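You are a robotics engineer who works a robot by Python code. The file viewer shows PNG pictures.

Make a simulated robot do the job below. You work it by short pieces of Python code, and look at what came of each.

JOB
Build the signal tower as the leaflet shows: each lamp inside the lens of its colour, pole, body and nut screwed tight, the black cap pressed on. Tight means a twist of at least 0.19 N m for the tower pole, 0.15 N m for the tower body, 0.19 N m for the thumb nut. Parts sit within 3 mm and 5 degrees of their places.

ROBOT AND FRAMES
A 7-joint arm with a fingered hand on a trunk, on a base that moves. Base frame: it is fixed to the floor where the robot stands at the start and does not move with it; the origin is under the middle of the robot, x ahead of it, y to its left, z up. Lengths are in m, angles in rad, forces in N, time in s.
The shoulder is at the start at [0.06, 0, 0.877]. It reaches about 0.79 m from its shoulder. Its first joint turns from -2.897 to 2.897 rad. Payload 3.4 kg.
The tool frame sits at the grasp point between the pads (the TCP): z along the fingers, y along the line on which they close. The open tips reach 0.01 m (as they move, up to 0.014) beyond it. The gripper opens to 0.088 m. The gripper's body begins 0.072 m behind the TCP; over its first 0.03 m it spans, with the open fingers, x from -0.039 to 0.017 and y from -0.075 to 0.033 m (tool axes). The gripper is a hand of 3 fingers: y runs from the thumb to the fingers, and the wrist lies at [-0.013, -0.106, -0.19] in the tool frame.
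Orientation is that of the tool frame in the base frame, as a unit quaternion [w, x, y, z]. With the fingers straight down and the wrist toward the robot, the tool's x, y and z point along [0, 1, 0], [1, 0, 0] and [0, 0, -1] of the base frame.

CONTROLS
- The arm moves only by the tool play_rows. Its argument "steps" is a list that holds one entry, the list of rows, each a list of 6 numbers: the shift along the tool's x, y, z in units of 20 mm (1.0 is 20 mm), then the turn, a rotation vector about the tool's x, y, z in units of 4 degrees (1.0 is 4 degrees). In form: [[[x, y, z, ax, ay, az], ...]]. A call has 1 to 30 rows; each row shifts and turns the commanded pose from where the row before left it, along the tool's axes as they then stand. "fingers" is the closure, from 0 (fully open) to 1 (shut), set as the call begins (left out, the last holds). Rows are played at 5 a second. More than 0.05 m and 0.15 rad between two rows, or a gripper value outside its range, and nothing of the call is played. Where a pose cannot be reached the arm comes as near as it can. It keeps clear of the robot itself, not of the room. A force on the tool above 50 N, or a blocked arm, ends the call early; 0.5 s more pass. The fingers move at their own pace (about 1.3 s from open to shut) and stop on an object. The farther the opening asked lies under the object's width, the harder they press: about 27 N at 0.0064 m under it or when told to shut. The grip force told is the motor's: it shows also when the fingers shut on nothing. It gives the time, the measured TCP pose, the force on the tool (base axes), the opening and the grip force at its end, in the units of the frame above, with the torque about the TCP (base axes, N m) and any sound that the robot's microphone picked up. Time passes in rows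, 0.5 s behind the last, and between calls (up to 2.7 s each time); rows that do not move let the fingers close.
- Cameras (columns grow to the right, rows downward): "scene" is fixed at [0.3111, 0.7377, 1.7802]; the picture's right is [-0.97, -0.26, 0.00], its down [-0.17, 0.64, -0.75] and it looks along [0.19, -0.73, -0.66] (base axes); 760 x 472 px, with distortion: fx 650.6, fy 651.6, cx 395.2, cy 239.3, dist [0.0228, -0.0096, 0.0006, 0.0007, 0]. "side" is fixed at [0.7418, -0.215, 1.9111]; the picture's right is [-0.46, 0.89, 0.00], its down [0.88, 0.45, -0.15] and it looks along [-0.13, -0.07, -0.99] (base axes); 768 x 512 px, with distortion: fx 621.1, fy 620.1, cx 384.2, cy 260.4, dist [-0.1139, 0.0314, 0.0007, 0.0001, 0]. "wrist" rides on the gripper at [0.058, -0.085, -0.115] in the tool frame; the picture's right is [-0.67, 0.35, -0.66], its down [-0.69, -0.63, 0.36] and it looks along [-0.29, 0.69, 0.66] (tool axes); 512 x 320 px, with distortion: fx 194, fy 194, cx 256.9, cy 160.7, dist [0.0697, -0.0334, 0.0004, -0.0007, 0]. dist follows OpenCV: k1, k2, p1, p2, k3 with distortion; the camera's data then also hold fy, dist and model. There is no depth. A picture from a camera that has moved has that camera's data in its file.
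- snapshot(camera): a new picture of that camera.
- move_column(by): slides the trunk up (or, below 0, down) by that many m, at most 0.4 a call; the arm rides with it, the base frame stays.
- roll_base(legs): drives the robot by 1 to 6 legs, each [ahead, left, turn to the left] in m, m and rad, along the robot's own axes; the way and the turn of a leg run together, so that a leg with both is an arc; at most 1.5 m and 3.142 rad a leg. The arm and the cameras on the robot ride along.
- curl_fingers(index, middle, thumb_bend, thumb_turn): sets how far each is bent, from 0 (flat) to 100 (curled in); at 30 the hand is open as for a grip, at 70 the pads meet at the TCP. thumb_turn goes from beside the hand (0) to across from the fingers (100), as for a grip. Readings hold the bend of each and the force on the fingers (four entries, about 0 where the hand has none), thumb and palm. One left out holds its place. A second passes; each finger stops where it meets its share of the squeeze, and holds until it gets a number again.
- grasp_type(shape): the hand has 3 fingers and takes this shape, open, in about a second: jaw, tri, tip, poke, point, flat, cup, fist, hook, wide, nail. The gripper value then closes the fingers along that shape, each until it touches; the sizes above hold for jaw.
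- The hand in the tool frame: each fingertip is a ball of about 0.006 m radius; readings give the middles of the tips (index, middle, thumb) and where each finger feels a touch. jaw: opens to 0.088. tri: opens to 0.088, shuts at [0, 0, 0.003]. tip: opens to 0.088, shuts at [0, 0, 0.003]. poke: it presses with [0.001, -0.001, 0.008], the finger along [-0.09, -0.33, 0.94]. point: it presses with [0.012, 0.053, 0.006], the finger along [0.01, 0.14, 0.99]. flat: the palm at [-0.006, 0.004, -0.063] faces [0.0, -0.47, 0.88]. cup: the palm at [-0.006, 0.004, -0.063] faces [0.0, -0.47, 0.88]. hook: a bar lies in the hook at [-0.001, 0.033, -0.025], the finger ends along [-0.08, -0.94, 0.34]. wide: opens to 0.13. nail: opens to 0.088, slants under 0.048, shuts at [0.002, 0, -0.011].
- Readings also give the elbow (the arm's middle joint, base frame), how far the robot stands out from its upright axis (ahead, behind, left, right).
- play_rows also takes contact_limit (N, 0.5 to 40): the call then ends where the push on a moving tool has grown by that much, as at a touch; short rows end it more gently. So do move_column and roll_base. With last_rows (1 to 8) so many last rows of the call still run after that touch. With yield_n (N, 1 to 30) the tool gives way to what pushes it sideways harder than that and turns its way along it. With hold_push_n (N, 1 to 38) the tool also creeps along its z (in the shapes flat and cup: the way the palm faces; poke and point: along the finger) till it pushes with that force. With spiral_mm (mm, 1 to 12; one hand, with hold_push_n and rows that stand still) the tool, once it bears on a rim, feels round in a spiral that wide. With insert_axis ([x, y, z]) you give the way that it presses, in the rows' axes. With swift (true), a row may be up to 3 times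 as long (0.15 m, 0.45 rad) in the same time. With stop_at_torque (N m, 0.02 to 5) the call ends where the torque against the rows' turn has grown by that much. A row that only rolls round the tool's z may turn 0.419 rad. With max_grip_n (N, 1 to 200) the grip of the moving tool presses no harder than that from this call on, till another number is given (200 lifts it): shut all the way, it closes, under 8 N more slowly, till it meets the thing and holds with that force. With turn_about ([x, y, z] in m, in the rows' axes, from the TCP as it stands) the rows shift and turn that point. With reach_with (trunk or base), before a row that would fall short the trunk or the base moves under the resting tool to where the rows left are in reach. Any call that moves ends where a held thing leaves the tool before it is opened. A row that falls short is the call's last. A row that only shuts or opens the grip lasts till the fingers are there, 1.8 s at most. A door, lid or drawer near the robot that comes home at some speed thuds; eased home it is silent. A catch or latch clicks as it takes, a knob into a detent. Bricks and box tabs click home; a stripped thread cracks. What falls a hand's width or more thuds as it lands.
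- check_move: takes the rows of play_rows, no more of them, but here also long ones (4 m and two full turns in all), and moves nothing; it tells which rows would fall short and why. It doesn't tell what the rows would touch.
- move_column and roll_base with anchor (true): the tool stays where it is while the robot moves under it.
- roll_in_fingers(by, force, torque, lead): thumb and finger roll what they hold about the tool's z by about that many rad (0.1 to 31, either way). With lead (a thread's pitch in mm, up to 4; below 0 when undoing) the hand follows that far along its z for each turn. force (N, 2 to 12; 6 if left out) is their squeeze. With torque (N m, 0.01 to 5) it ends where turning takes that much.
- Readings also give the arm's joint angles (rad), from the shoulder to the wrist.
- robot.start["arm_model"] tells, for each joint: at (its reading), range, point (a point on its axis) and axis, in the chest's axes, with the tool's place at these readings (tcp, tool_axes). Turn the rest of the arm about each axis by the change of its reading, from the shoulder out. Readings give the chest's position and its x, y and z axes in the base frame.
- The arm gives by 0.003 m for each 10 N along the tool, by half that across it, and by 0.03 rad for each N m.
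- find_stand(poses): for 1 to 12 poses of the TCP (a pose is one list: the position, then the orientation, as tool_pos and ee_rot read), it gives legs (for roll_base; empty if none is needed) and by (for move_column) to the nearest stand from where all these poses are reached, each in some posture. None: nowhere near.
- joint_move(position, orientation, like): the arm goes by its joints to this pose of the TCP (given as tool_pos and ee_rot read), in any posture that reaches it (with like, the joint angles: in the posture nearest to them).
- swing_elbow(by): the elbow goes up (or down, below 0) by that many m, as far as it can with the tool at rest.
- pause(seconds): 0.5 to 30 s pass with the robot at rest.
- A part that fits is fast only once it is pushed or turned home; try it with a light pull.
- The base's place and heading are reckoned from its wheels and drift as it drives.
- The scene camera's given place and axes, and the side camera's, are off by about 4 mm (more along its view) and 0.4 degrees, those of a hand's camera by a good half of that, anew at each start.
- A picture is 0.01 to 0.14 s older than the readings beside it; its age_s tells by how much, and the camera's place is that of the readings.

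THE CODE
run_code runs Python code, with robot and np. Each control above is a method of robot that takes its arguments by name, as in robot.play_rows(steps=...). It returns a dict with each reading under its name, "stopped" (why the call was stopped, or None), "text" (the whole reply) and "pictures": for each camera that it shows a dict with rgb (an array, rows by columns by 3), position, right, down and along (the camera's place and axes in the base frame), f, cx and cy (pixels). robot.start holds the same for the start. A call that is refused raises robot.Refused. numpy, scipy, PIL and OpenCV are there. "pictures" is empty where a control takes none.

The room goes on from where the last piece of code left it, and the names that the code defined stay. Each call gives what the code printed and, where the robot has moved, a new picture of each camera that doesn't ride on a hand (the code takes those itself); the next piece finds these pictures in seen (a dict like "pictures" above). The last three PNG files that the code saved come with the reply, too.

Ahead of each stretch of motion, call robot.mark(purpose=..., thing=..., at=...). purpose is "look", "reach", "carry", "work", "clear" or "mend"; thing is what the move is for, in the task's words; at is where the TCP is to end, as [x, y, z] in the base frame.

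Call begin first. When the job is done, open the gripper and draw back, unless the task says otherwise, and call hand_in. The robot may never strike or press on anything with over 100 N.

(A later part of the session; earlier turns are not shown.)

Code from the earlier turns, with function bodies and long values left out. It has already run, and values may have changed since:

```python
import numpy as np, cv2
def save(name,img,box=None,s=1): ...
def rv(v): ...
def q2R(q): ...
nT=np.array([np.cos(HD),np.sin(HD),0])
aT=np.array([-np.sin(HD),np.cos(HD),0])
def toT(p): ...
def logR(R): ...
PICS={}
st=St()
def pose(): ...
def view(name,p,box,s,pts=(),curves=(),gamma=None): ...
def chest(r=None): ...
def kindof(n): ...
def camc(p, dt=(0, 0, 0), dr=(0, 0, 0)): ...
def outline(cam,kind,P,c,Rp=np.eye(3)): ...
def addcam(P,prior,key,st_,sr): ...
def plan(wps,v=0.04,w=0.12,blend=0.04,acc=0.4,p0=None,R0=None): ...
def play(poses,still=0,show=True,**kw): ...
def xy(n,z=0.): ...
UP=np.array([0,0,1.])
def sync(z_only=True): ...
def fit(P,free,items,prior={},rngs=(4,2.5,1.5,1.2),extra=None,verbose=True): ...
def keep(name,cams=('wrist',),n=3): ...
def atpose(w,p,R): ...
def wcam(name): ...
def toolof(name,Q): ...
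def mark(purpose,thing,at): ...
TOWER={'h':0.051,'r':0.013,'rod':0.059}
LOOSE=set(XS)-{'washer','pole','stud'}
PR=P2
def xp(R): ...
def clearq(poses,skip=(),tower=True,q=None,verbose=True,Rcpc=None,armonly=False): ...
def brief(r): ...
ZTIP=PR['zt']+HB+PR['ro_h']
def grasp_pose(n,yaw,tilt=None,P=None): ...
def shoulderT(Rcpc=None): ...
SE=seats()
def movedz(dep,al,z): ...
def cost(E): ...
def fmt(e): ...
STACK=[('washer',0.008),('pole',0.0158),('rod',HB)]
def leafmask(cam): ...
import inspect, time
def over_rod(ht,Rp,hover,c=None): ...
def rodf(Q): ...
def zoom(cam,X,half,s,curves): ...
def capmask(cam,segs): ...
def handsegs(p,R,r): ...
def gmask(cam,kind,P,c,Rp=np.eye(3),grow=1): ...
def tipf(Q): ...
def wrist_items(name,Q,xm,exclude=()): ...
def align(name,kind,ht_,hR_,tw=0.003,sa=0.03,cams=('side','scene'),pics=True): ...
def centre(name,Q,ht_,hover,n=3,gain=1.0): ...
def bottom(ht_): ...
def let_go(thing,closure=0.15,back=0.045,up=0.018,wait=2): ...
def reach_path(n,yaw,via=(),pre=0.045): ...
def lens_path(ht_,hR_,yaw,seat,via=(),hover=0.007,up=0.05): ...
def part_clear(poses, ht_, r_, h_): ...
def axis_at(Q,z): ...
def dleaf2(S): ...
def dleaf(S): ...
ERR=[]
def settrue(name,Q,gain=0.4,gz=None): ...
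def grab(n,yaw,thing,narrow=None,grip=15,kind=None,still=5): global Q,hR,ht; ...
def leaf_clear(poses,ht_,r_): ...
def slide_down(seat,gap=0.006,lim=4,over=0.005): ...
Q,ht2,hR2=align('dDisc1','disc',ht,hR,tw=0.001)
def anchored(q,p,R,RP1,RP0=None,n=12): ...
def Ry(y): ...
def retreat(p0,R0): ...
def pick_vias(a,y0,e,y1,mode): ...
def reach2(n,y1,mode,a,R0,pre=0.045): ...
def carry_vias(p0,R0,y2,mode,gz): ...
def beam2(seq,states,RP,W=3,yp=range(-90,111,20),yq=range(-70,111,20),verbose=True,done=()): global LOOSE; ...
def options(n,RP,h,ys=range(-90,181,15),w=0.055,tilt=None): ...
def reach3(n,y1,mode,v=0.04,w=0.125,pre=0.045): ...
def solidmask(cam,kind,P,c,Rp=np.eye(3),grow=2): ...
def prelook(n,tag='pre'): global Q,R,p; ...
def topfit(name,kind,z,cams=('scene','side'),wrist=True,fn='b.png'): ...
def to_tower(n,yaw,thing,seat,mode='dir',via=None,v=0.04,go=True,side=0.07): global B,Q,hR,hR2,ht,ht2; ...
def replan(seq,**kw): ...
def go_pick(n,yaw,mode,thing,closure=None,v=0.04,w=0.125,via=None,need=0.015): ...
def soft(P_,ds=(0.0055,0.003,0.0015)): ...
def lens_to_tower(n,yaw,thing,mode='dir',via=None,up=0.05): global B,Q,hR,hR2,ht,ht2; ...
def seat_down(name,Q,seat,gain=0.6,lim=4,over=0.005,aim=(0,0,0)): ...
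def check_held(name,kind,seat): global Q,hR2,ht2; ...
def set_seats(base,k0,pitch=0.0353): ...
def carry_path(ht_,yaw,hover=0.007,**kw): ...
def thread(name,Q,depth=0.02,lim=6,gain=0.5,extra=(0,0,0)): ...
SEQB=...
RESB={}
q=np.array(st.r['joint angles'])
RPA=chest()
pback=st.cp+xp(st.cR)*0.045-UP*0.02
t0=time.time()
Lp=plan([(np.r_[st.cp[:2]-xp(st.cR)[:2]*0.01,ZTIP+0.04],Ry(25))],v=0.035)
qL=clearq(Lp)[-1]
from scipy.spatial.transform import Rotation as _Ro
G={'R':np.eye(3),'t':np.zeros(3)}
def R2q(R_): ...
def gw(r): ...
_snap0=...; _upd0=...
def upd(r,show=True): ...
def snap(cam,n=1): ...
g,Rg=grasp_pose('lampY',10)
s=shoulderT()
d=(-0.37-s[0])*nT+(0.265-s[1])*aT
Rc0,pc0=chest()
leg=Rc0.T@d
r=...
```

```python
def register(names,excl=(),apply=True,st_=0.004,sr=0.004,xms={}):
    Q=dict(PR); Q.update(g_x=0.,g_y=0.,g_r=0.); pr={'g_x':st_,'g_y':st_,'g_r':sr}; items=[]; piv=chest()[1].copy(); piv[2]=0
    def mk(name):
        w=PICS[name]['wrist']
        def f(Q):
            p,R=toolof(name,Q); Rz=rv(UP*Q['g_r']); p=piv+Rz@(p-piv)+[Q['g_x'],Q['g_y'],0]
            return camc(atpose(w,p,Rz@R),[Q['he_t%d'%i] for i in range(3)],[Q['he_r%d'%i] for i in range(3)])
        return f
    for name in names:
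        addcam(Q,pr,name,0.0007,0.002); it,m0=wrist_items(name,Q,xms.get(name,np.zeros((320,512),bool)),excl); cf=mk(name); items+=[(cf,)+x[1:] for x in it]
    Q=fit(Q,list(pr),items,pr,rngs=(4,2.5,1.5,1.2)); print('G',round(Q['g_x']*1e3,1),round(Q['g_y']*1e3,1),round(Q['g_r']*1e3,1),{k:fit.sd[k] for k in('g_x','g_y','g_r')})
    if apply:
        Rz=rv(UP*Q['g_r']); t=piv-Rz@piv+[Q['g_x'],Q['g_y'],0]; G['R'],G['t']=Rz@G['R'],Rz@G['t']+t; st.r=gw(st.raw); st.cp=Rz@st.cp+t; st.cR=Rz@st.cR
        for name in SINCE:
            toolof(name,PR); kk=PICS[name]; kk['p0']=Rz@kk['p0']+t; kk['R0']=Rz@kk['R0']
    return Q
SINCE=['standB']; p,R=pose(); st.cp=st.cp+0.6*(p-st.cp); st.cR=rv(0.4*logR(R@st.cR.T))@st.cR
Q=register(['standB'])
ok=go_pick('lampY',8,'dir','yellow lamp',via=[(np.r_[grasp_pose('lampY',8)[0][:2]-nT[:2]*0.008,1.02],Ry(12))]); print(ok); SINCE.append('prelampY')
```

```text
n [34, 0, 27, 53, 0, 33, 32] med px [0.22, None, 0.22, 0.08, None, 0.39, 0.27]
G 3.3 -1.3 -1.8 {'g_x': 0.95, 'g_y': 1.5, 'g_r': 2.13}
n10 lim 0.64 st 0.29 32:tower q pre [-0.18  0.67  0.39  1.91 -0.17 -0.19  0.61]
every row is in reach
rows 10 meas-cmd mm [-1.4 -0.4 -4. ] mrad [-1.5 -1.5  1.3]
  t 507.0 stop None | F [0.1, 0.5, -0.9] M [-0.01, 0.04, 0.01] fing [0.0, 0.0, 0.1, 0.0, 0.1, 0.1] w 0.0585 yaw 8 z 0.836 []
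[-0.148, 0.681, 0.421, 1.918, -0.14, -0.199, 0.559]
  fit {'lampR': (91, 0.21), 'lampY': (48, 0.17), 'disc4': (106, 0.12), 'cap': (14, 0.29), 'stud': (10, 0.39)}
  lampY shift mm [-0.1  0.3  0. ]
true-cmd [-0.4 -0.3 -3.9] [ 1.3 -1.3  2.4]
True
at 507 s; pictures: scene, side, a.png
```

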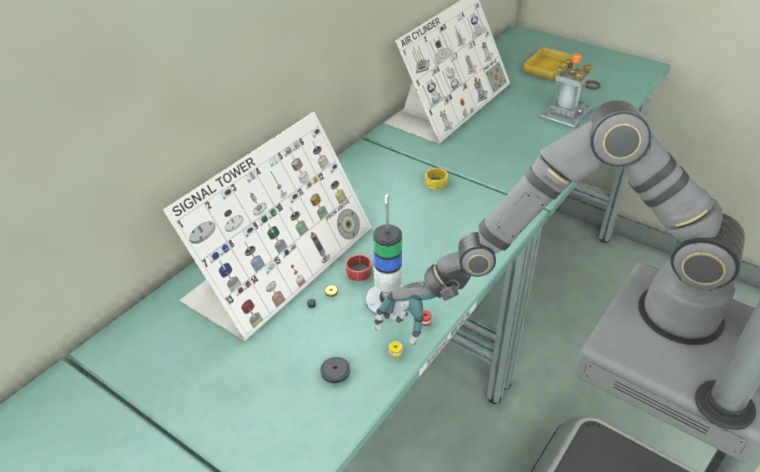

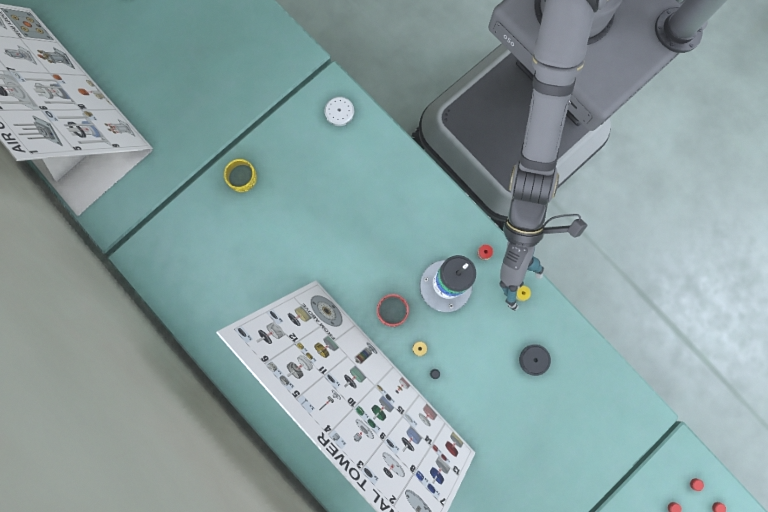

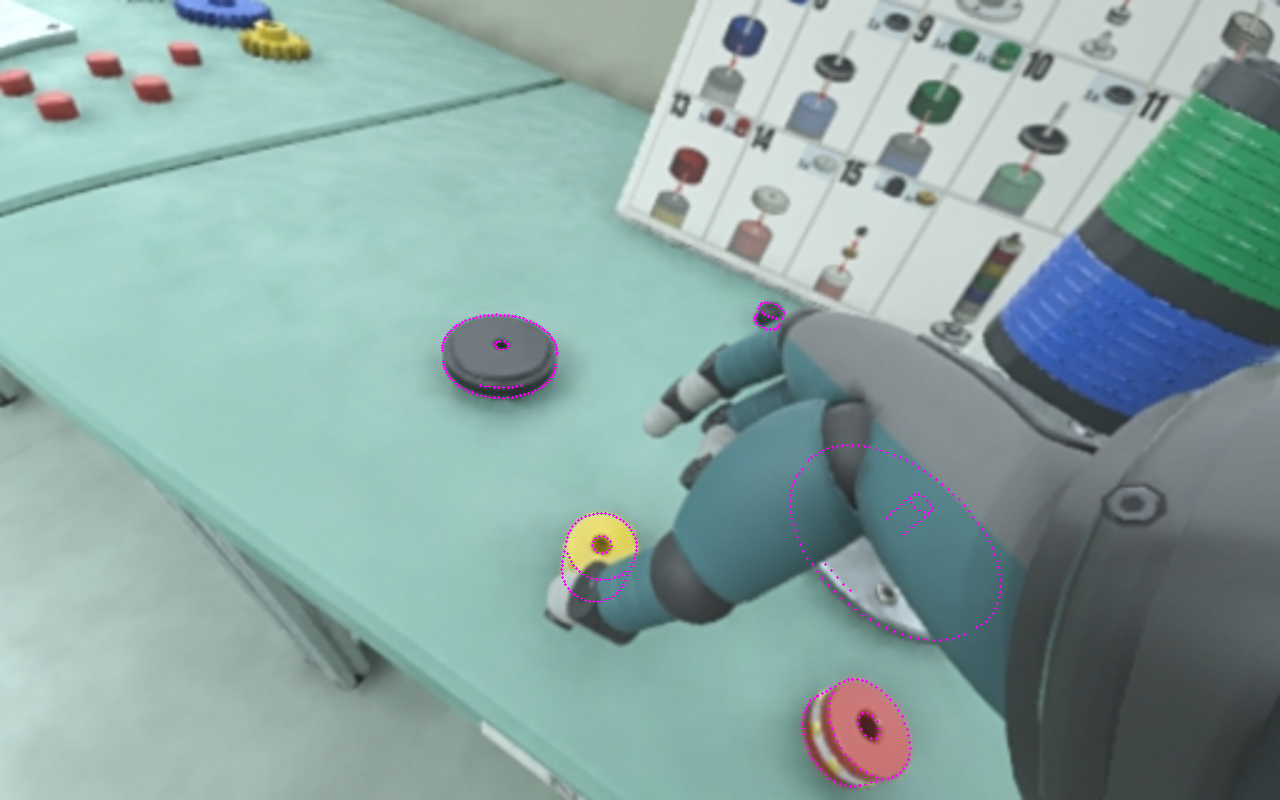

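```python
st.cp=st.cp+0.15*ERR[-1][1]; _=register(SINCE,st_=0.0015,sr=0.0025)
print(grab('lampY',8,'yellow lamp',narrow=0.5,still=4)); SINCE+=['llampY']
hR=toolof('glampY',Q)[1].T
for y,mode in ((0,'late'),(15,'late'),(15,'dir')): to_tower('lampY',y,'yellow lamp',SE['lampY'],mode,go=False)
```

```text
n [33, 0, 27, 53, 0, 33, 31, 91, 0, 48, 106, 14, 0, 11] med px [0.17, None, 0.23, 0.09, None, 0.3, 0.3, 0.21, None, 0.14, 0.13, 0.3, None, 0.31]
G 0.9 0.2 0.2 {'g_x': 0.54, 'g_y': 0.83, 'g_r': 1.26}
rows 6 meas-cmd mm [0.6 0.7 0.8] mrad [-1.4 -1.4  1.6]
  t 508.9 stop None | F [-0.2, 1.1, -0.4] M [0.02, -0.04, -0.01] fing [0.0, 0.0, 0.0, 0.0, 0.1, 0.0] w 0.0441 yaw 8 z 0.7958 []
  grasp err mm [-0.6 -0.6 -0.3] part moved [-0.   0.1  0. ] (99, 0.19)
true-cmd [0.6 0.7 0.3] [ 1.  -1.2  2.6]
rows 5 meas-cmd mm [0.4 0.8 0.9] mrad [-3.1  0.5  0.9]
  t 511.1 stop None | F [0.4, 0.2, 0.5] M [0.02, 0.03, 0.01] fing [13.3, 0.0, 0.0, 0.1, 13.3, 0.0] w 0.0195 yaw 8 z 0.7958 []
  touch [[0.0001, 0.0111, 0.0029], None, [-0.0003, -0.0148, 0.0023]]
n [53] med px [0.18]
held in tool mm [-6.8 -1.9 12.1] tilt mrad -10 -1 {'h_x': 0.52, 'h_y': 0.24, 'h_z': 0.42, 'h_a': 14.36, 'h_b': 21.2}
true-cmd [0.4 0.9 0.4] [0.2 0.1 1.5]
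True
14 part-rod 33.2 part-leaf 244.6
n 14 err 0 lim 0.64(j4) step 0.11 q [ 0.34  0.4   0.75  1.5  -0.    0.55  0.44] sw -17 | trod 16(r13,s6), tower 26(r3,s14), lampR 59(r0,s14), disc4 76(r0,s0)
14 part-rod 33.2 part-leaf 244.6
n 14 err 0 lim 0.65(j4) step 0.15 q [ 0.49  0.62  1.    1.34 -0.06  0.72  0.17] sw -32 | trod 16(r13,s6), tower 25(r3,s14), lampR 59(r0,s14), disc4 76(r0,s0)
14 part-rod 33.2 part-leaf 244.6
n 14 err 0 lim 0.65(j4) step 0.15 q [ 0.52  0.65  1.07  1.34 -0.15  0.72  0.22] sw -35 | trod 16(r13,s6), tower 16(r3,s14), lampR 59(r0,s14), disc4 76(r0,s0)
at 511 s; pictures: scene, side, a.png
```

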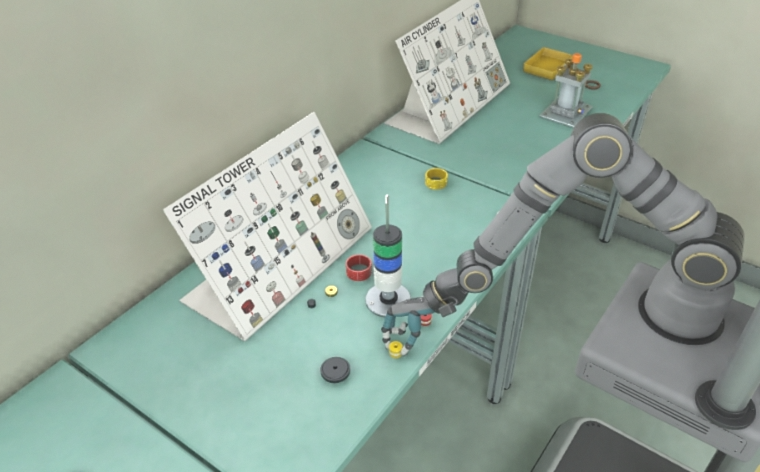

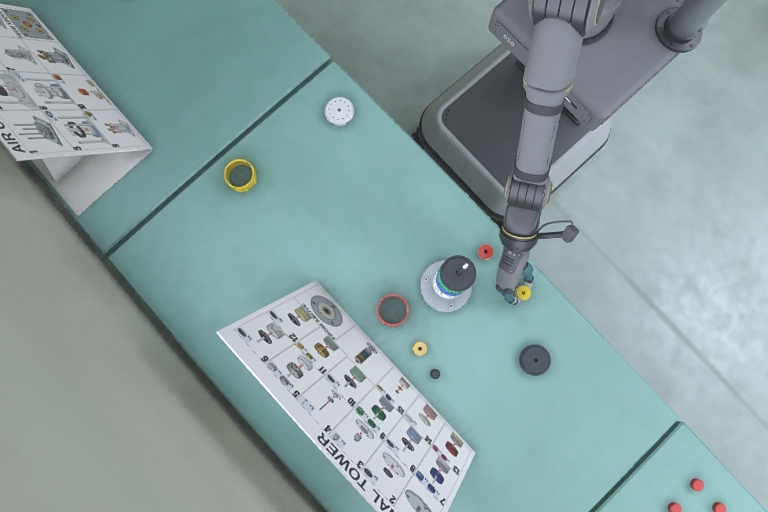

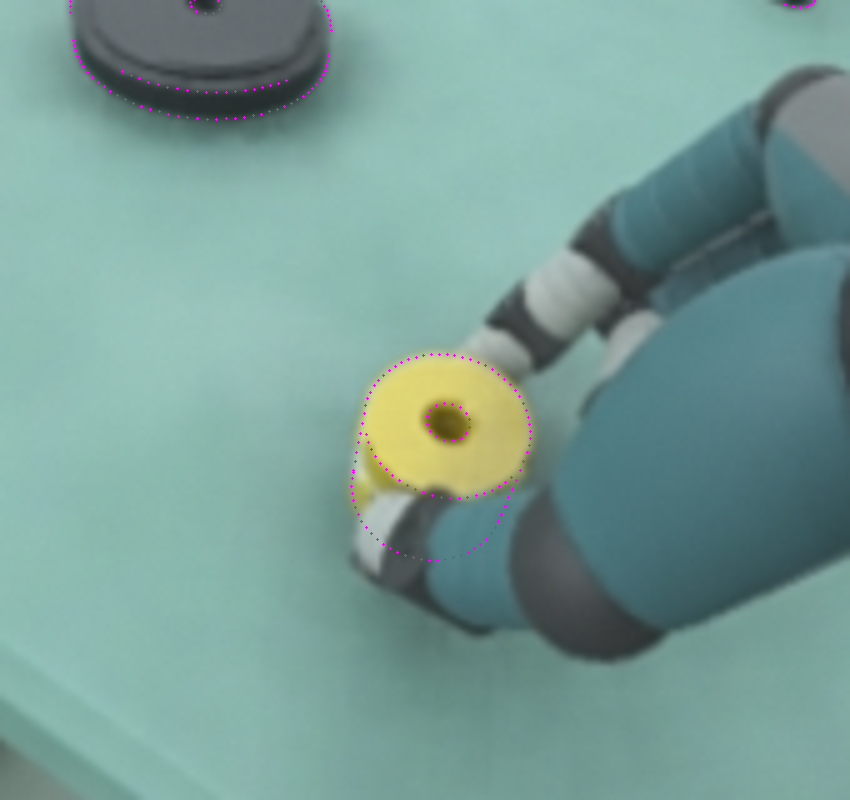

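```python
print(to_tower('lampY',15,'yellow lamp',SE['lampY'],via=[(np.r_[st.cp[:2],ZTIP-0.045],st.cR)]))
```

```text
15 part-rod 33.1 part-leaf 244.6
n 15 err 0 lim 0.64(j4) step 0.14 q [0.44 0.58 0.92 1.34 0.04 0.72 0.12] sw -28 | trod 16(r14,s6), tower 32(r0,s14), lampR 58(r0,s14), disc4 76(r0,s0)
every row is in reach
rows 15 meas-cmd mm [-0.4  1.3 -1. ] mrad [-2.9 -1.  -2.7]
  t 514.7 stop None | F [0.4, 0.8, -0.2] M [0.0, 0.03, -0.03] fing [13.1, 0.1, 0.1, 0.0, 13.1, 0.0] w 0.0196 yaw 15 z 1.0783 []
[[-0.0004, 0.0114, 0.0032], None, [0.0005, -0.0146, 0.0025]] [0.459, 0.586, 0.944, 1.349, 0.009, 0.712, 0.136]
n [54] med px [0.17]
held in tool mm [-6.6 -1.9 12.5] tilt mrad 6 4 {'h_x': 0.54, 'h_y': 0.27, 'h_z': 0.61, 'h_a': 14.27, 'h_b': 16.77}
n [0, 0, 58, 10, 48, 45, 8, 52, 37, 37, 12] med px [None, None, 0.12, 0.07, 0.18, 0.21, 0.17, 0.18, 0.12, 0.2, 0.12]
held-tip mm [-0.1  1.7  6.5] tilt -2 -2 tower -2.0 -0.1 in tool [-6.6 -1.8 12.3] sd {'h_x': 0.4, 'h_y': 0.38, 'h_a': 12.54, 'h_b': 15.15, 'tw_a': 1.0, 'tw_b': 0.95}
true-cmd [-0.3  1.4 -0.4]
True
at 515 s; pictures: scene, side, a.png
```

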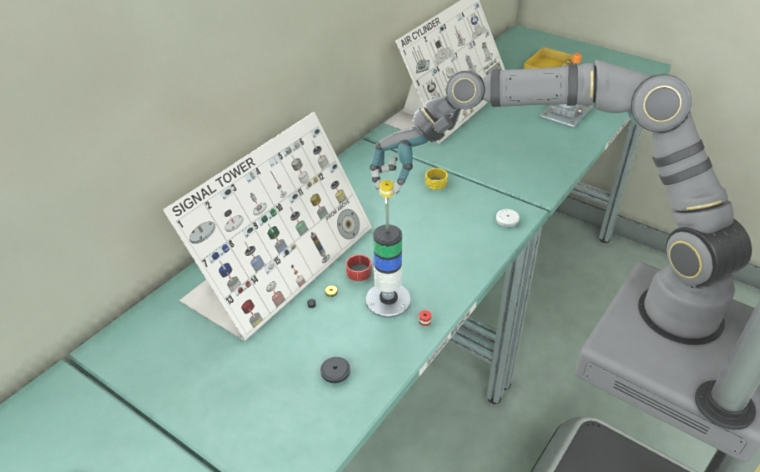

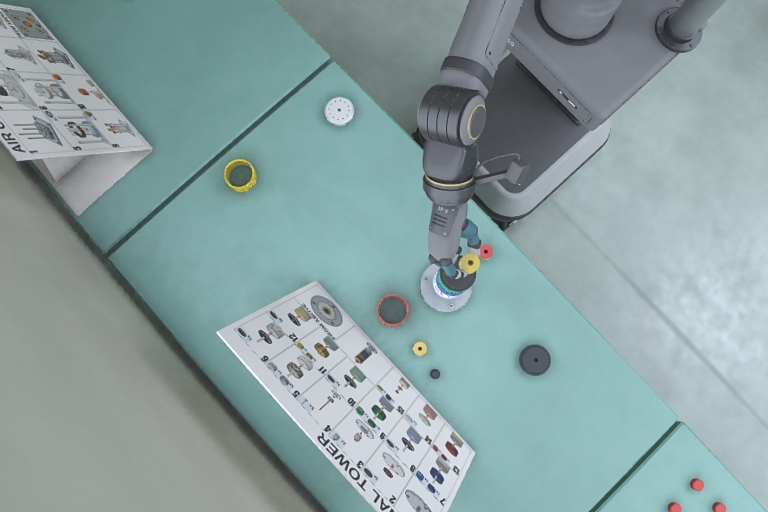

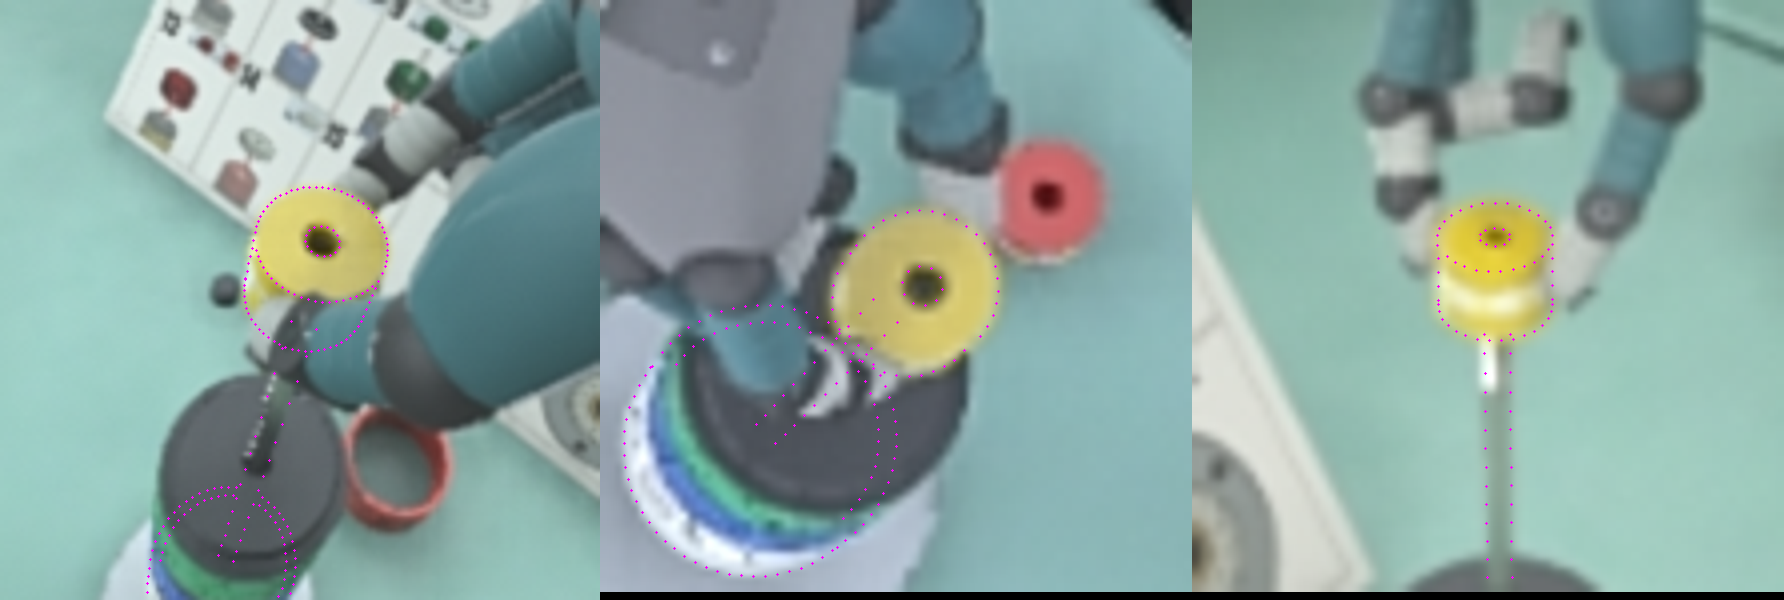

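```python
ht,hR=ht2,hR2
r=thread('olampY',Q,depth=0.016,gain=0.55)
if r['stopped'] is None:
    r=slide_down(SE['lampY']); keep('dlampY',n=2); save('a.png',PICS['dlampY']['wrist']['rgb'],box=(130,90,350,290),s=4)
else: off=check_held('tlampY','lamp',ZTIP-PR['zt'])
```

```text
true-cmd [-0.3  1.4 -0.4] [-3.7  0.2 -2. ]
  shift [ 0. -1.  0.]
rows 10 meas-cmd mm [-0.3 -0.7  0.7] mrad [-1.5  1.6 -1. ]
  t 517.3 stop None | F [0.8, 0.3, -0.1] M [0.03, -0.01, -0.05] fing [13.2, 0.0, 0.1, 0.0, 13.2, 0.1] w 0.0196 yaw 15 z 1.0532 []
  bottom-tip -19.8 [[-0.0001, 0.012, 0.003], None, [0.0001, -0.0154, 0.0027]]
rows 5 meas-cmd mm [ 0.4 -0.7  0.6] mrad [-1.6 -1.1 -1.9]
  t 518.7 stop None | F [0.3, 2.0, 0.3] M [0.0, -0.01, 0.0] fing [13.2, 0.0, 0.0, 0.0, 14.1, 0.1] w 0.0193 yaw 15 z 0.9895 []
rows 8 meas-cmd mm [ 0.7 -1.8  3.7] mrad [-1.6 -1.1 -1.9]
  t 521.0 stop stopped in row 8: the force on the tool changed by as much as was asked; the commanded pose now lies on the row's line, as far along as the tool got | F [-0.9, 1.5, 1.9] M [-0.02, 0.0, 0.0] fing [14.4, 0.0, 0.0, 0.0, 15.1, 0.0] w 0.0185 yaw 15 z 0.9816 []
  bottom 186.1 seat 187.4 [[0.0006, 0.0107, 0.0037], None, [0.0003, -0.0133, 0.002]]
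at 521 s; pictures: scene, side, a.png
```

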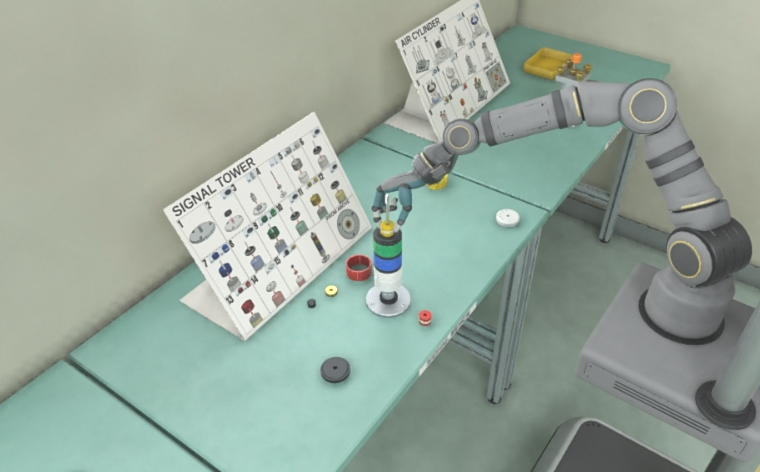

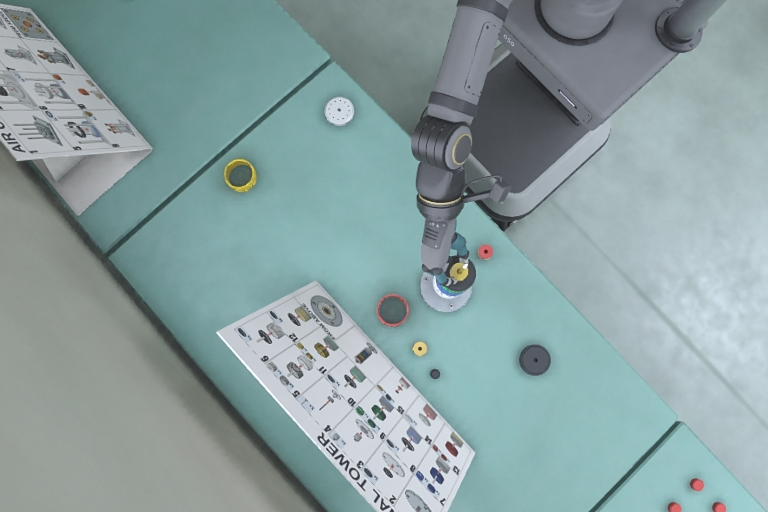

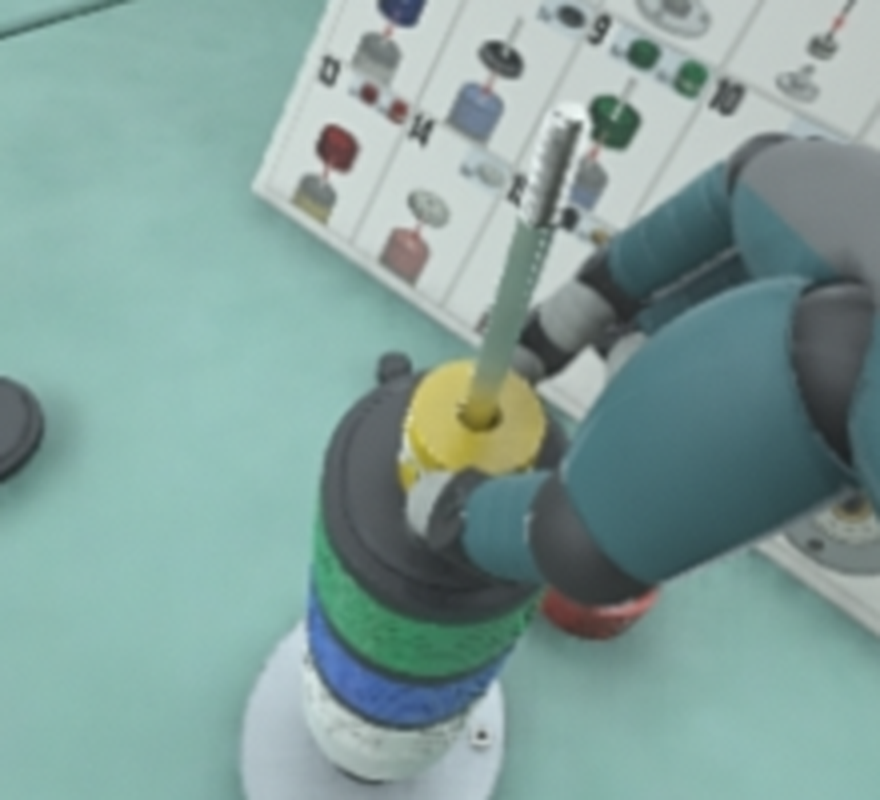

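```python
STACK.append(('lamp',0.187)); TOWER['h']=0.2065
r=let_go('yellow lamp',back=0.045,up=0.012)
ok=r['stopped'] is None and go_pick('lensY',-38,'dir','yellow lens'); print(ok)
```

```text
rows 6 meas-cmd mm [-1.6  0.4 -0.6] mrad [-0.5 -2.5 -2.3]
  t 524.0 stop None | F [0.1, 0.3, -0.3] M [0.04, 0.0, -0.02] fing [0.1, 0.0, 0.1, 0.0, 0.1, 0.0] w 0.0759 yaw 15 z 0.993 []
n13 lim 0.69 st 0.15 57:tower q pre [0.58 1.24 0.41 0.79 0.01 0.39 0.24]
every row is in reach
rows 13 meas-cmd mm [ 2.7  1.1 -0.9] mrad [ 0.5 -0.6  4.1]
  t 527.1 stop None | F [0.1, 0.3, 0.1] M [0.0, -0.01, 0.02] fing [0.0, 0.1, 0.0, 0.0, 0.0, 0.0] w 0.0759 yaw -38 z 0.8461 []
[0.565, 1.244, 0.396, 0.78, 0.049, 0.396, 0.222]
  fit {'lensY': (132, 0.15)}
  lensY shift mm [-0.3  0.7  0. ]
true-cmd [ 2.1  0.6 -0.1] [-0.3 -1.5  3.1]
True
at 527 s; pictures: scene, side, a.png
```

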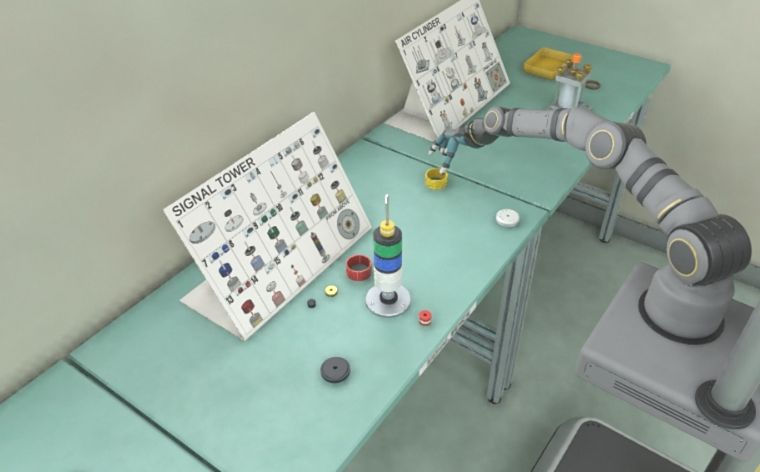

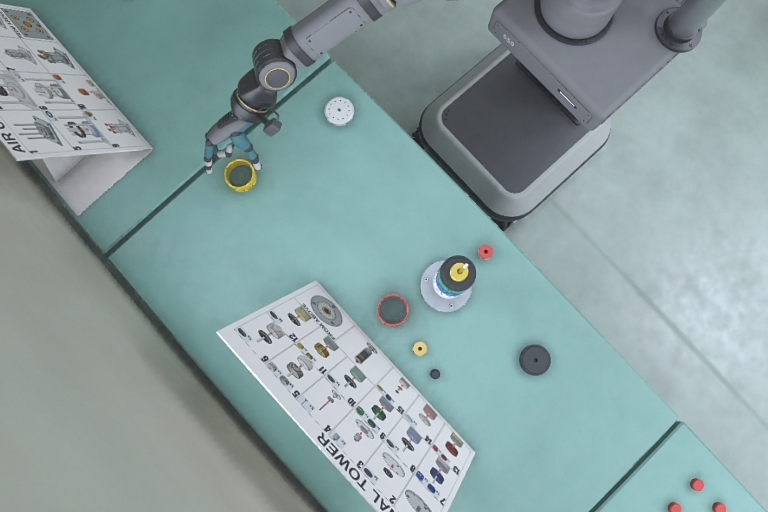

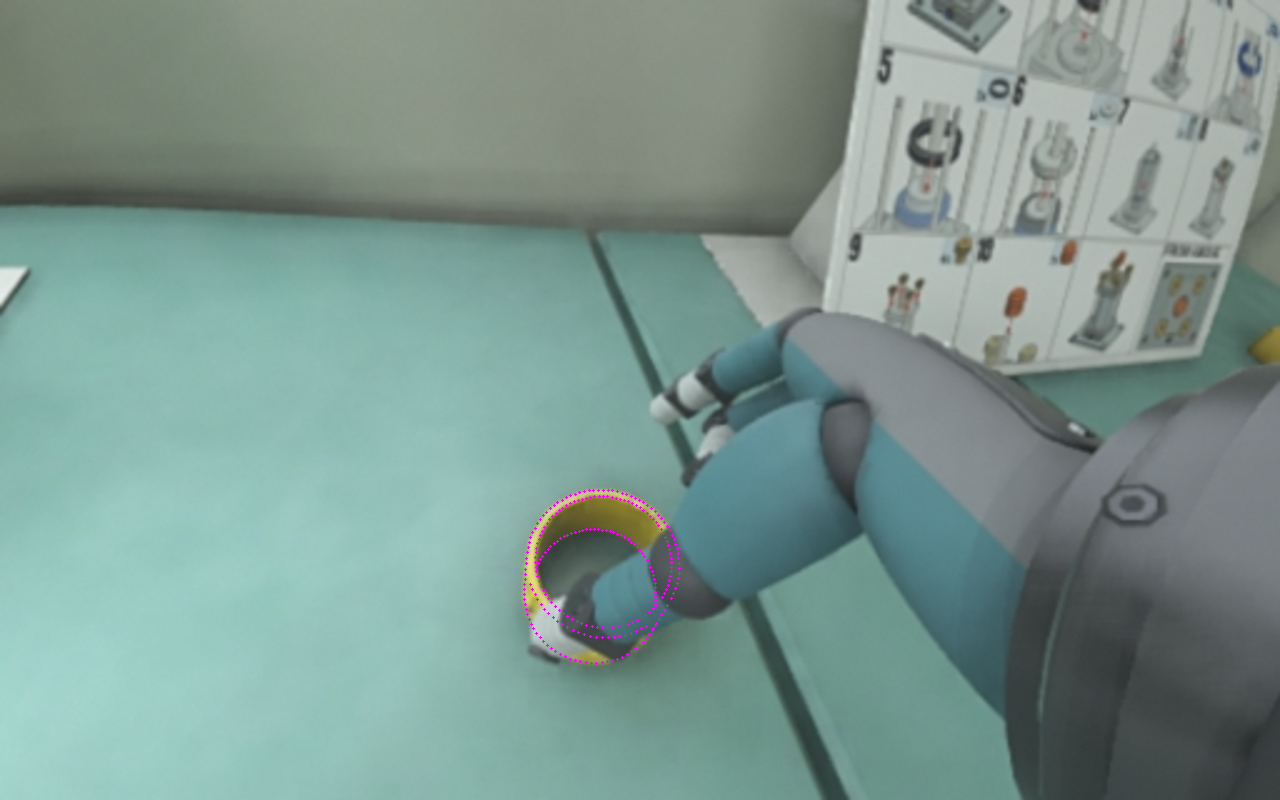

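```python
ok=grab('lensY',-38,'yellow lens',still=4); print(ok)
if ok and min(st.r['finger forces'][0],st.r['finger forces'][4])>5:
    import shutil; shutil.copy('a.png','b.png')
    print(lens_to_tower('lensY',20,'yellow lens','dir'))
```

```text
rows 6 meas-cmd mm [ 0.1 -2.1 -0.4] mrad [ 0.5 -0.6  4.1]
  t 528.7 stop None | F [-0.8, 0.6, 0.8] M [-0.01, -0.02, 0.0] fing [0.0, 0.1, 0.1, 0.1, 0.1, 0.1] w 0.0759 yaw -38 z 0.8016 []
  grasp err mm [0.4 2.1 0.1] part moved [ 0.  -0.2  0. ] (176, 0.24)
true-cmd [-0.4 -2.3 -0.1] [ 0.6 -1.8  4.5]
rows 5 meas-cmd mm [ 0.5 -0.9  0.1] mrad [0.2 0.1 2.5]
  t 531.1 stop None | F [-0.4, 0.3, 0.0] M [0.0, -0.02, -0.02] fing [14.5, 0.0, 0.0, 0.1, 14.5, 0.1] w 0.0509 yaw -38 z 0.8021 []
  touch [[0.0002, 0.028, 0.0047], None, [-0.0001, -0.0281, 0.0029]]
n [149] med px [0.19]
held in tool mm [-9.3 -0.1 18.4] tilt mrad -1 3 {'h_x': 0.28, 'h_y': 0.21, 'h_z': 0.38, 'h_a': 4.95, 'h_b': 7.26}
true-cmd [ 0.5 -0.8 -0.2] [ 0.1 -0.7  2.5]
True
24 part-rod 24.7 part-leaf 145.6
n 17 err 0 lim 0.72(j4) step 0.11 q [0.43 0.61 0.92 1.19 0.07 0.88 0.03] sw -30 | trod 51(r16,s0), tower 113(r16,s6), cover 123(r0,s18), leaf 133(r0,s3)
n 7 err 0 lim 1.10(j4) step 0.10 q [ 0.47  0.72  0.92  1.47  0.07  0.57 -0.09] sw -32 | trod 25(r6,s14), tower 49(r6,s14), lensR 184(r6,s0), lampR 190(r6,s6)
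every row is in reach
rows 24 meas-cmd mm [ 0.6 -0.6  0.9] mrad [-0.8  7.1 -5.2]
  t 536.4 stop None | F [-0.9, 0.0, -0.6] M [0.01, 0.03, 0.0] fing [14.1, 0.0, 0.0, 0.1, 14.2, 0.0] w 0.0504 yaw 20 z 0.9941 []
[[0.0008, 0.0282, 0.0035], None, [0.0002, -0.0278, 0.0028]] [0.475, 0.73, 0.927, 1.454, 0.037, 0.579, -0.066]
n [140] med px [0.23]
held in tool mm [-9.3 -0.  18.2] tilt mrad -1 7 {'h_x': 0.38, 'h_y': 0.18, 'h_z': 0.49, 'h_a': 6.84, 'h_b': 5.26}
n [0, 0, 64, 0, 35, 60, 23, 141, 116, 128, 0] med px [None, None, 0.1, None, 0.14, 0.28, 0.17, 0.22, 0.15, 0.27, None]
held-tip mm [ -0.1  -1.7 -84.5] tilt -6 8 tower -2.3 -0.0 in tool [-9.3 -0.1 18.1] sd {'h_x': 0.27, 'h_y': 0.25, 'h_a': 5.47, 'h_b': 4.56, 'tw_a': 0.95, 'tw_b': 1.0}
true-cmd [-0.1 -1.   0.9] off seat [-0.1 -1.4  7.2]
True
at 536 s; pictures: scene, side, b.png, a.png
```

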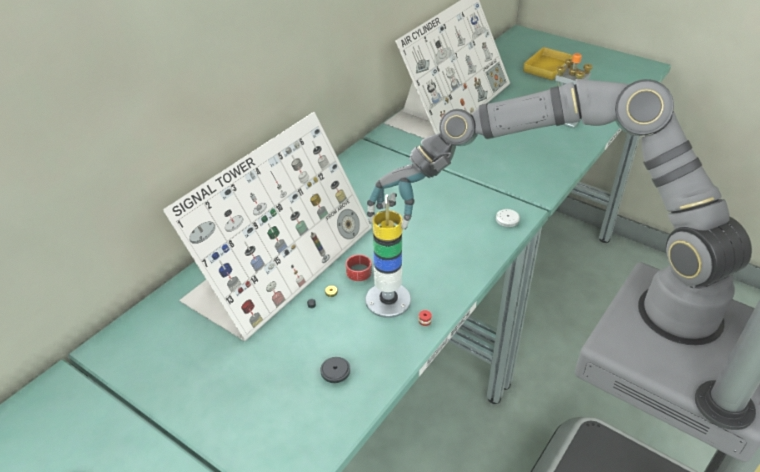

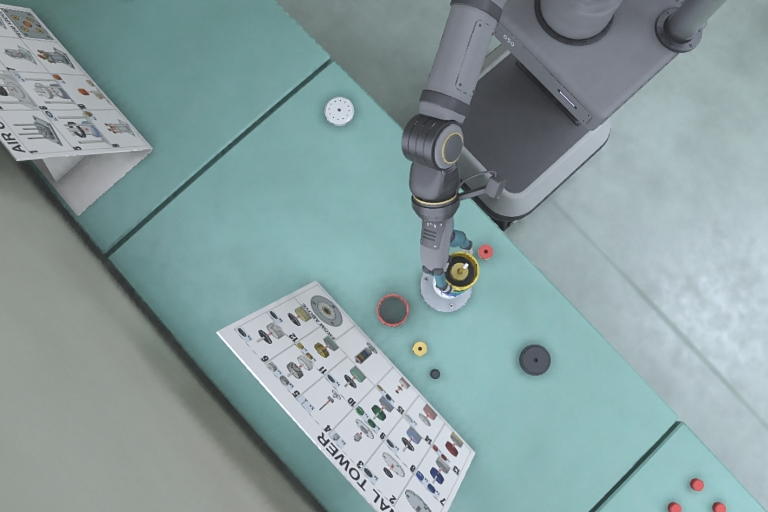

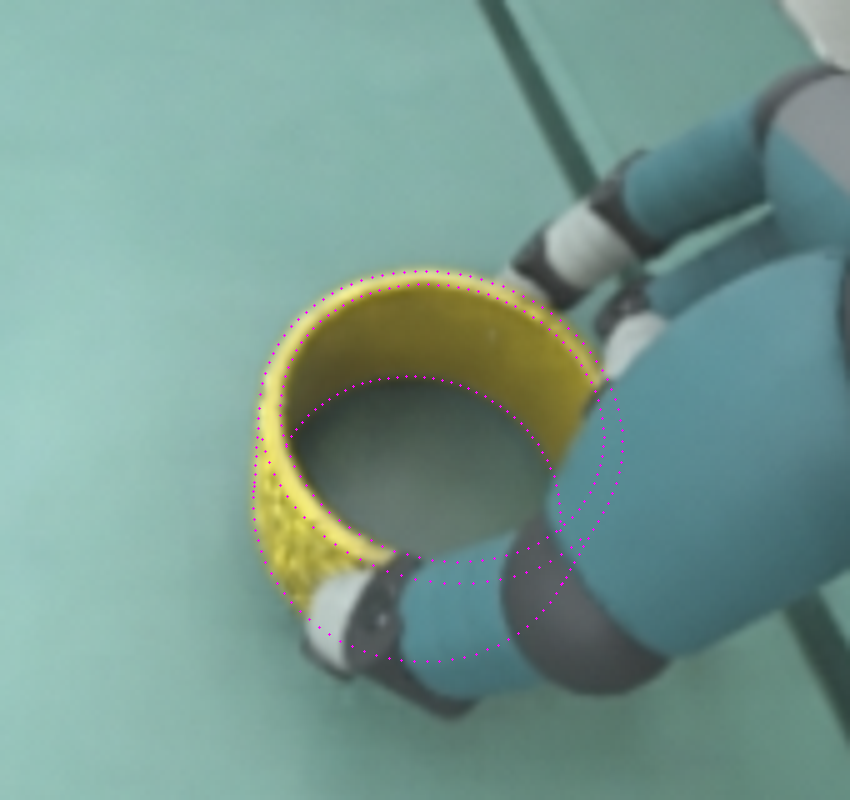

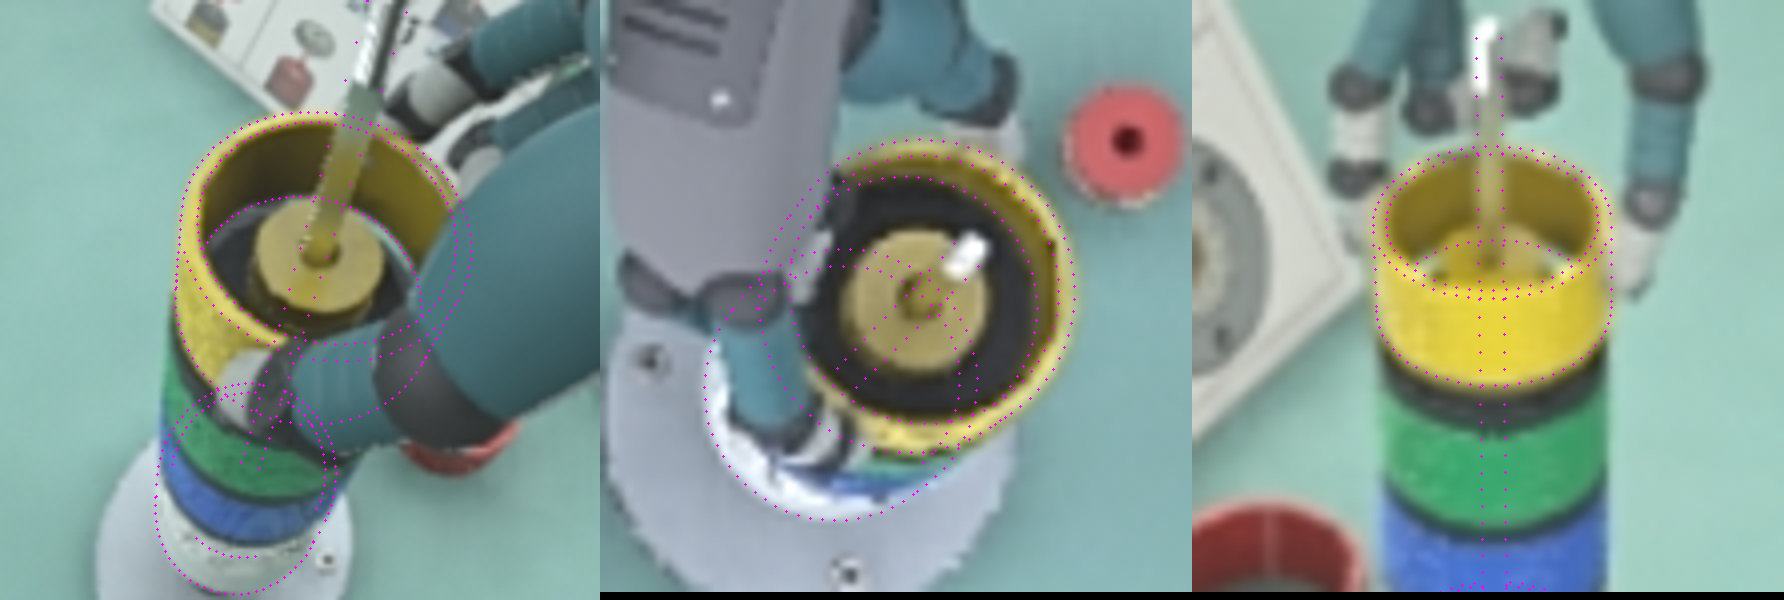

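```python
ht,hR=ht2,hR2
r=seat_down('olensY',Q,SE['lensY'],gain=0.5,aim=(-0.0003,-0.0002,0))
off=check_held('dlensY','lens',SE['lensY'])
```

```text
true-cmd [-0.1 -1.   0.9] [-2.8  5.2 -4. ]
  shift [-0.2  0.8  0. ]
rows 11 meas-cmd mm [2.6 1.8 6.6] mrad [ 1.1  3.4 -0.9]
  t 539.0 stop stopped in row 11: the force on the tool changed by as much as was asked; the commanded pose now lies on the row's line, as far along as the tool got | F [-0.4, -0.3, 1.8] M [0.0, 0.01, 0.01] fing [14.1, 0.0, 0.0, 0.0, 14.6, 0.1] w 0.0503 yaw 20 z 0.9876 []
  bottom 185.9 seat 185.2 [[0.001, 0.0285, 0.0042], None, [0.0012, -0.0287, 0.0034]]
n [140] med px [0.24]
held in tool mm [-9.4 -0.1 17.9] tilt mrad -20 8 {'h_x': 0.42, 'h_y': 0.22, 'h_z': 0.5, 'h_a': 8.51, 'h_b': 6.49}
n [0, 0, 64, 0, 47, 60, 25, 139, 120, 126, 0] med px [None, None, 0.12, None, 0.22, 0.23, 0.18, 0.28, 0.14, 0.26, None]
held-tip mm [  1.    0.5 -91.2] tilt -16 10 tower -2.5 -0.1 in tool [-9.3 -0.2 18. ] sd {'h_x': 0.28, 'h_y': 0.24, 'h_a': 6.33, 'h_b': 5.24, 'tw_a': 0.92, 'tw_b': 1.0}
off seat [0.9 0.7 0.5]
at 539 s; pictures: scene, side, a.png
```

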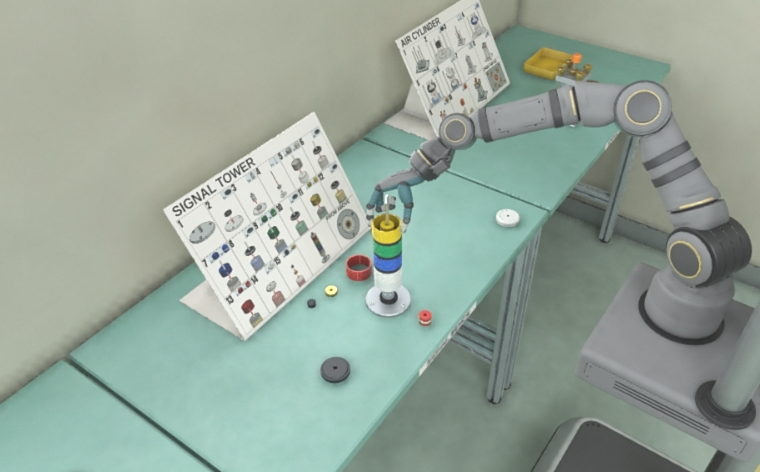

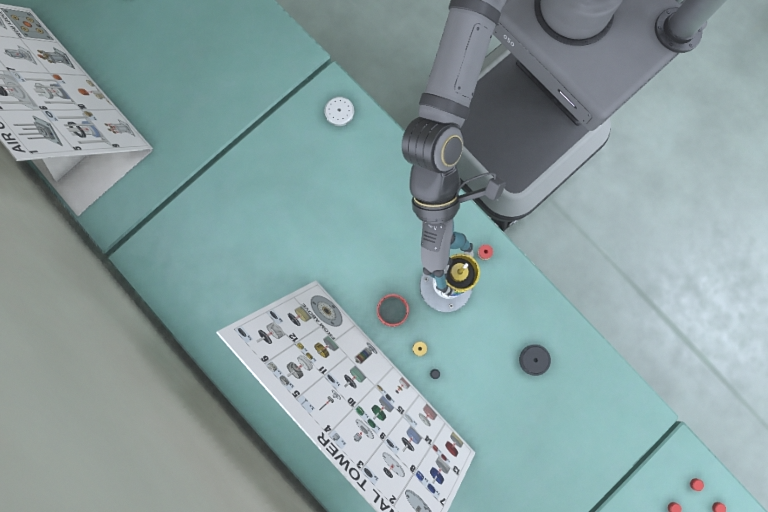

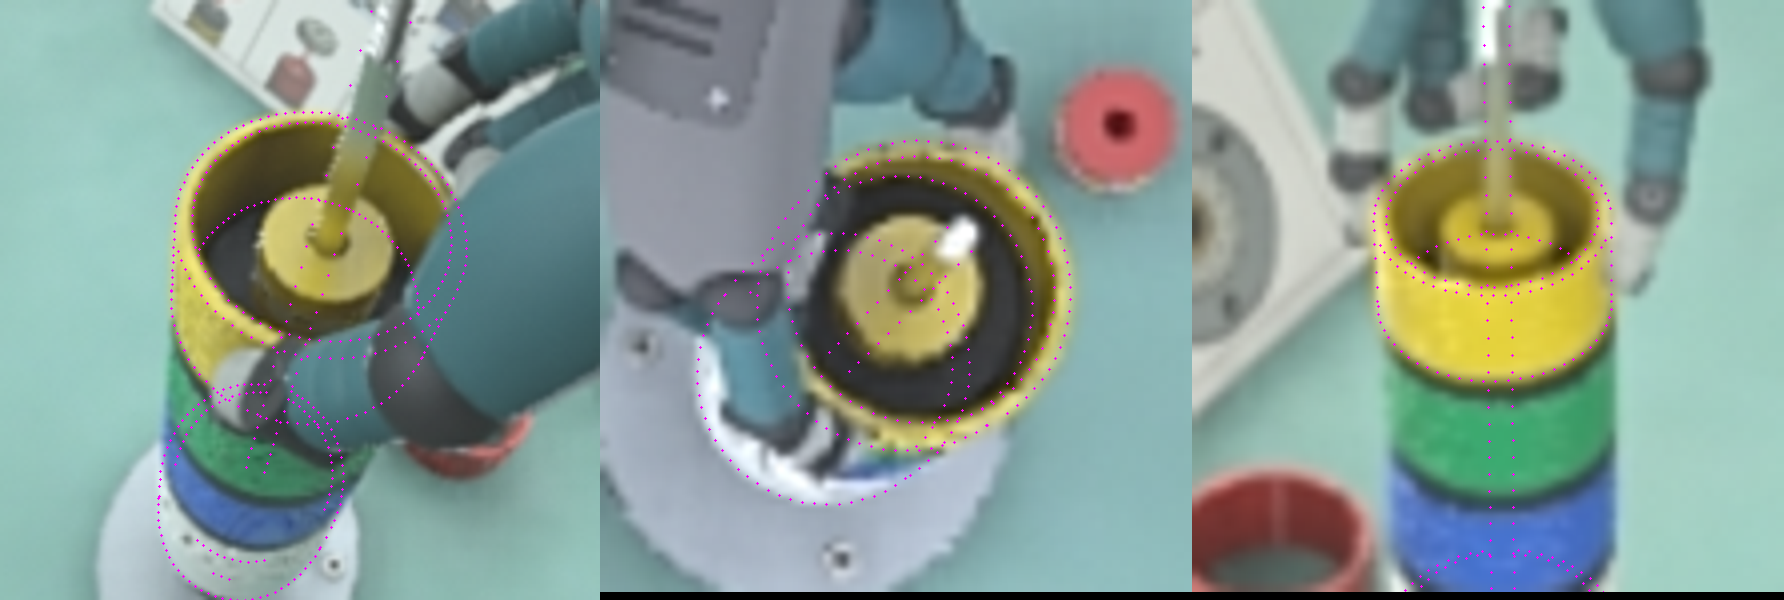

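```python
settrue('dlensY',Q,gain=0.3,gz=1.0); d=np.array([-0.0009,-0.0007,0])
P_=[(st.cp+d*0.6+UP*0.0002,st.cR),(st.cp+d,st.cR)]+[(st.cp+d-UP*z,st.cR) for z in (0.0008,0.0016,0.0024,0.0032,0.004,0.005)]
r=play(P_,contact_limit=4,show=False); brief(r)
if r['stopped']: sync()
off=check_held('dlensY2','lens',SE['lensY'])
```

```text
true-cmd [ 1.3  0.9 -0.3] [ 2.7  2.  -2.1]
rows 8 meas-cmd mm [0.5 0.2 3.3] mrad [-0.   2.4  1.1]
  t 540.9 stop stopped in row 7: the force on the tool changed by as much as was asked; the commanded pose now lies on the row's line, as far along as the tool got | F [0.4, 0.2, 1.4] M [0.02, 0.0, 0.0] fing [14.3, 0.0, 0.1, 0.1, 14.6, 0.0] w 0.0504 yaw 20 z 0.9856 []
n [132] med px [0.23]
held in tool mm [-9.2 -0.1 17.9] tilt mrad -1 1 {'h_x': 0.41, 'h_y': 0.23, 'h_z': 0.5, 'h_a': 8.57, 'h_b': 6.84}
n [0, 0, 64, 0, 36, 61, 28, 131, 116, 116, 0] med px [None, None, 0.12, None, 0.3, 0.36, 0.15, 0.21, 0.12, 0.28, None]
held-tip mm [ -0.3  -0.4 -91.6] tilt -1 2 tower -2.0 0.0 in tool [-9.2 -0.1 17.8] sd {'h_x': 0.28, 'h_y': 0.25, 'h_a': 6.32, 'h_b': 5.52, 'tw_a': 0.93, 'tw_b': 1.0}
off seat [-0.3 -0.2  0.1]
at 541 s; pictures: scene, side, a.png
```

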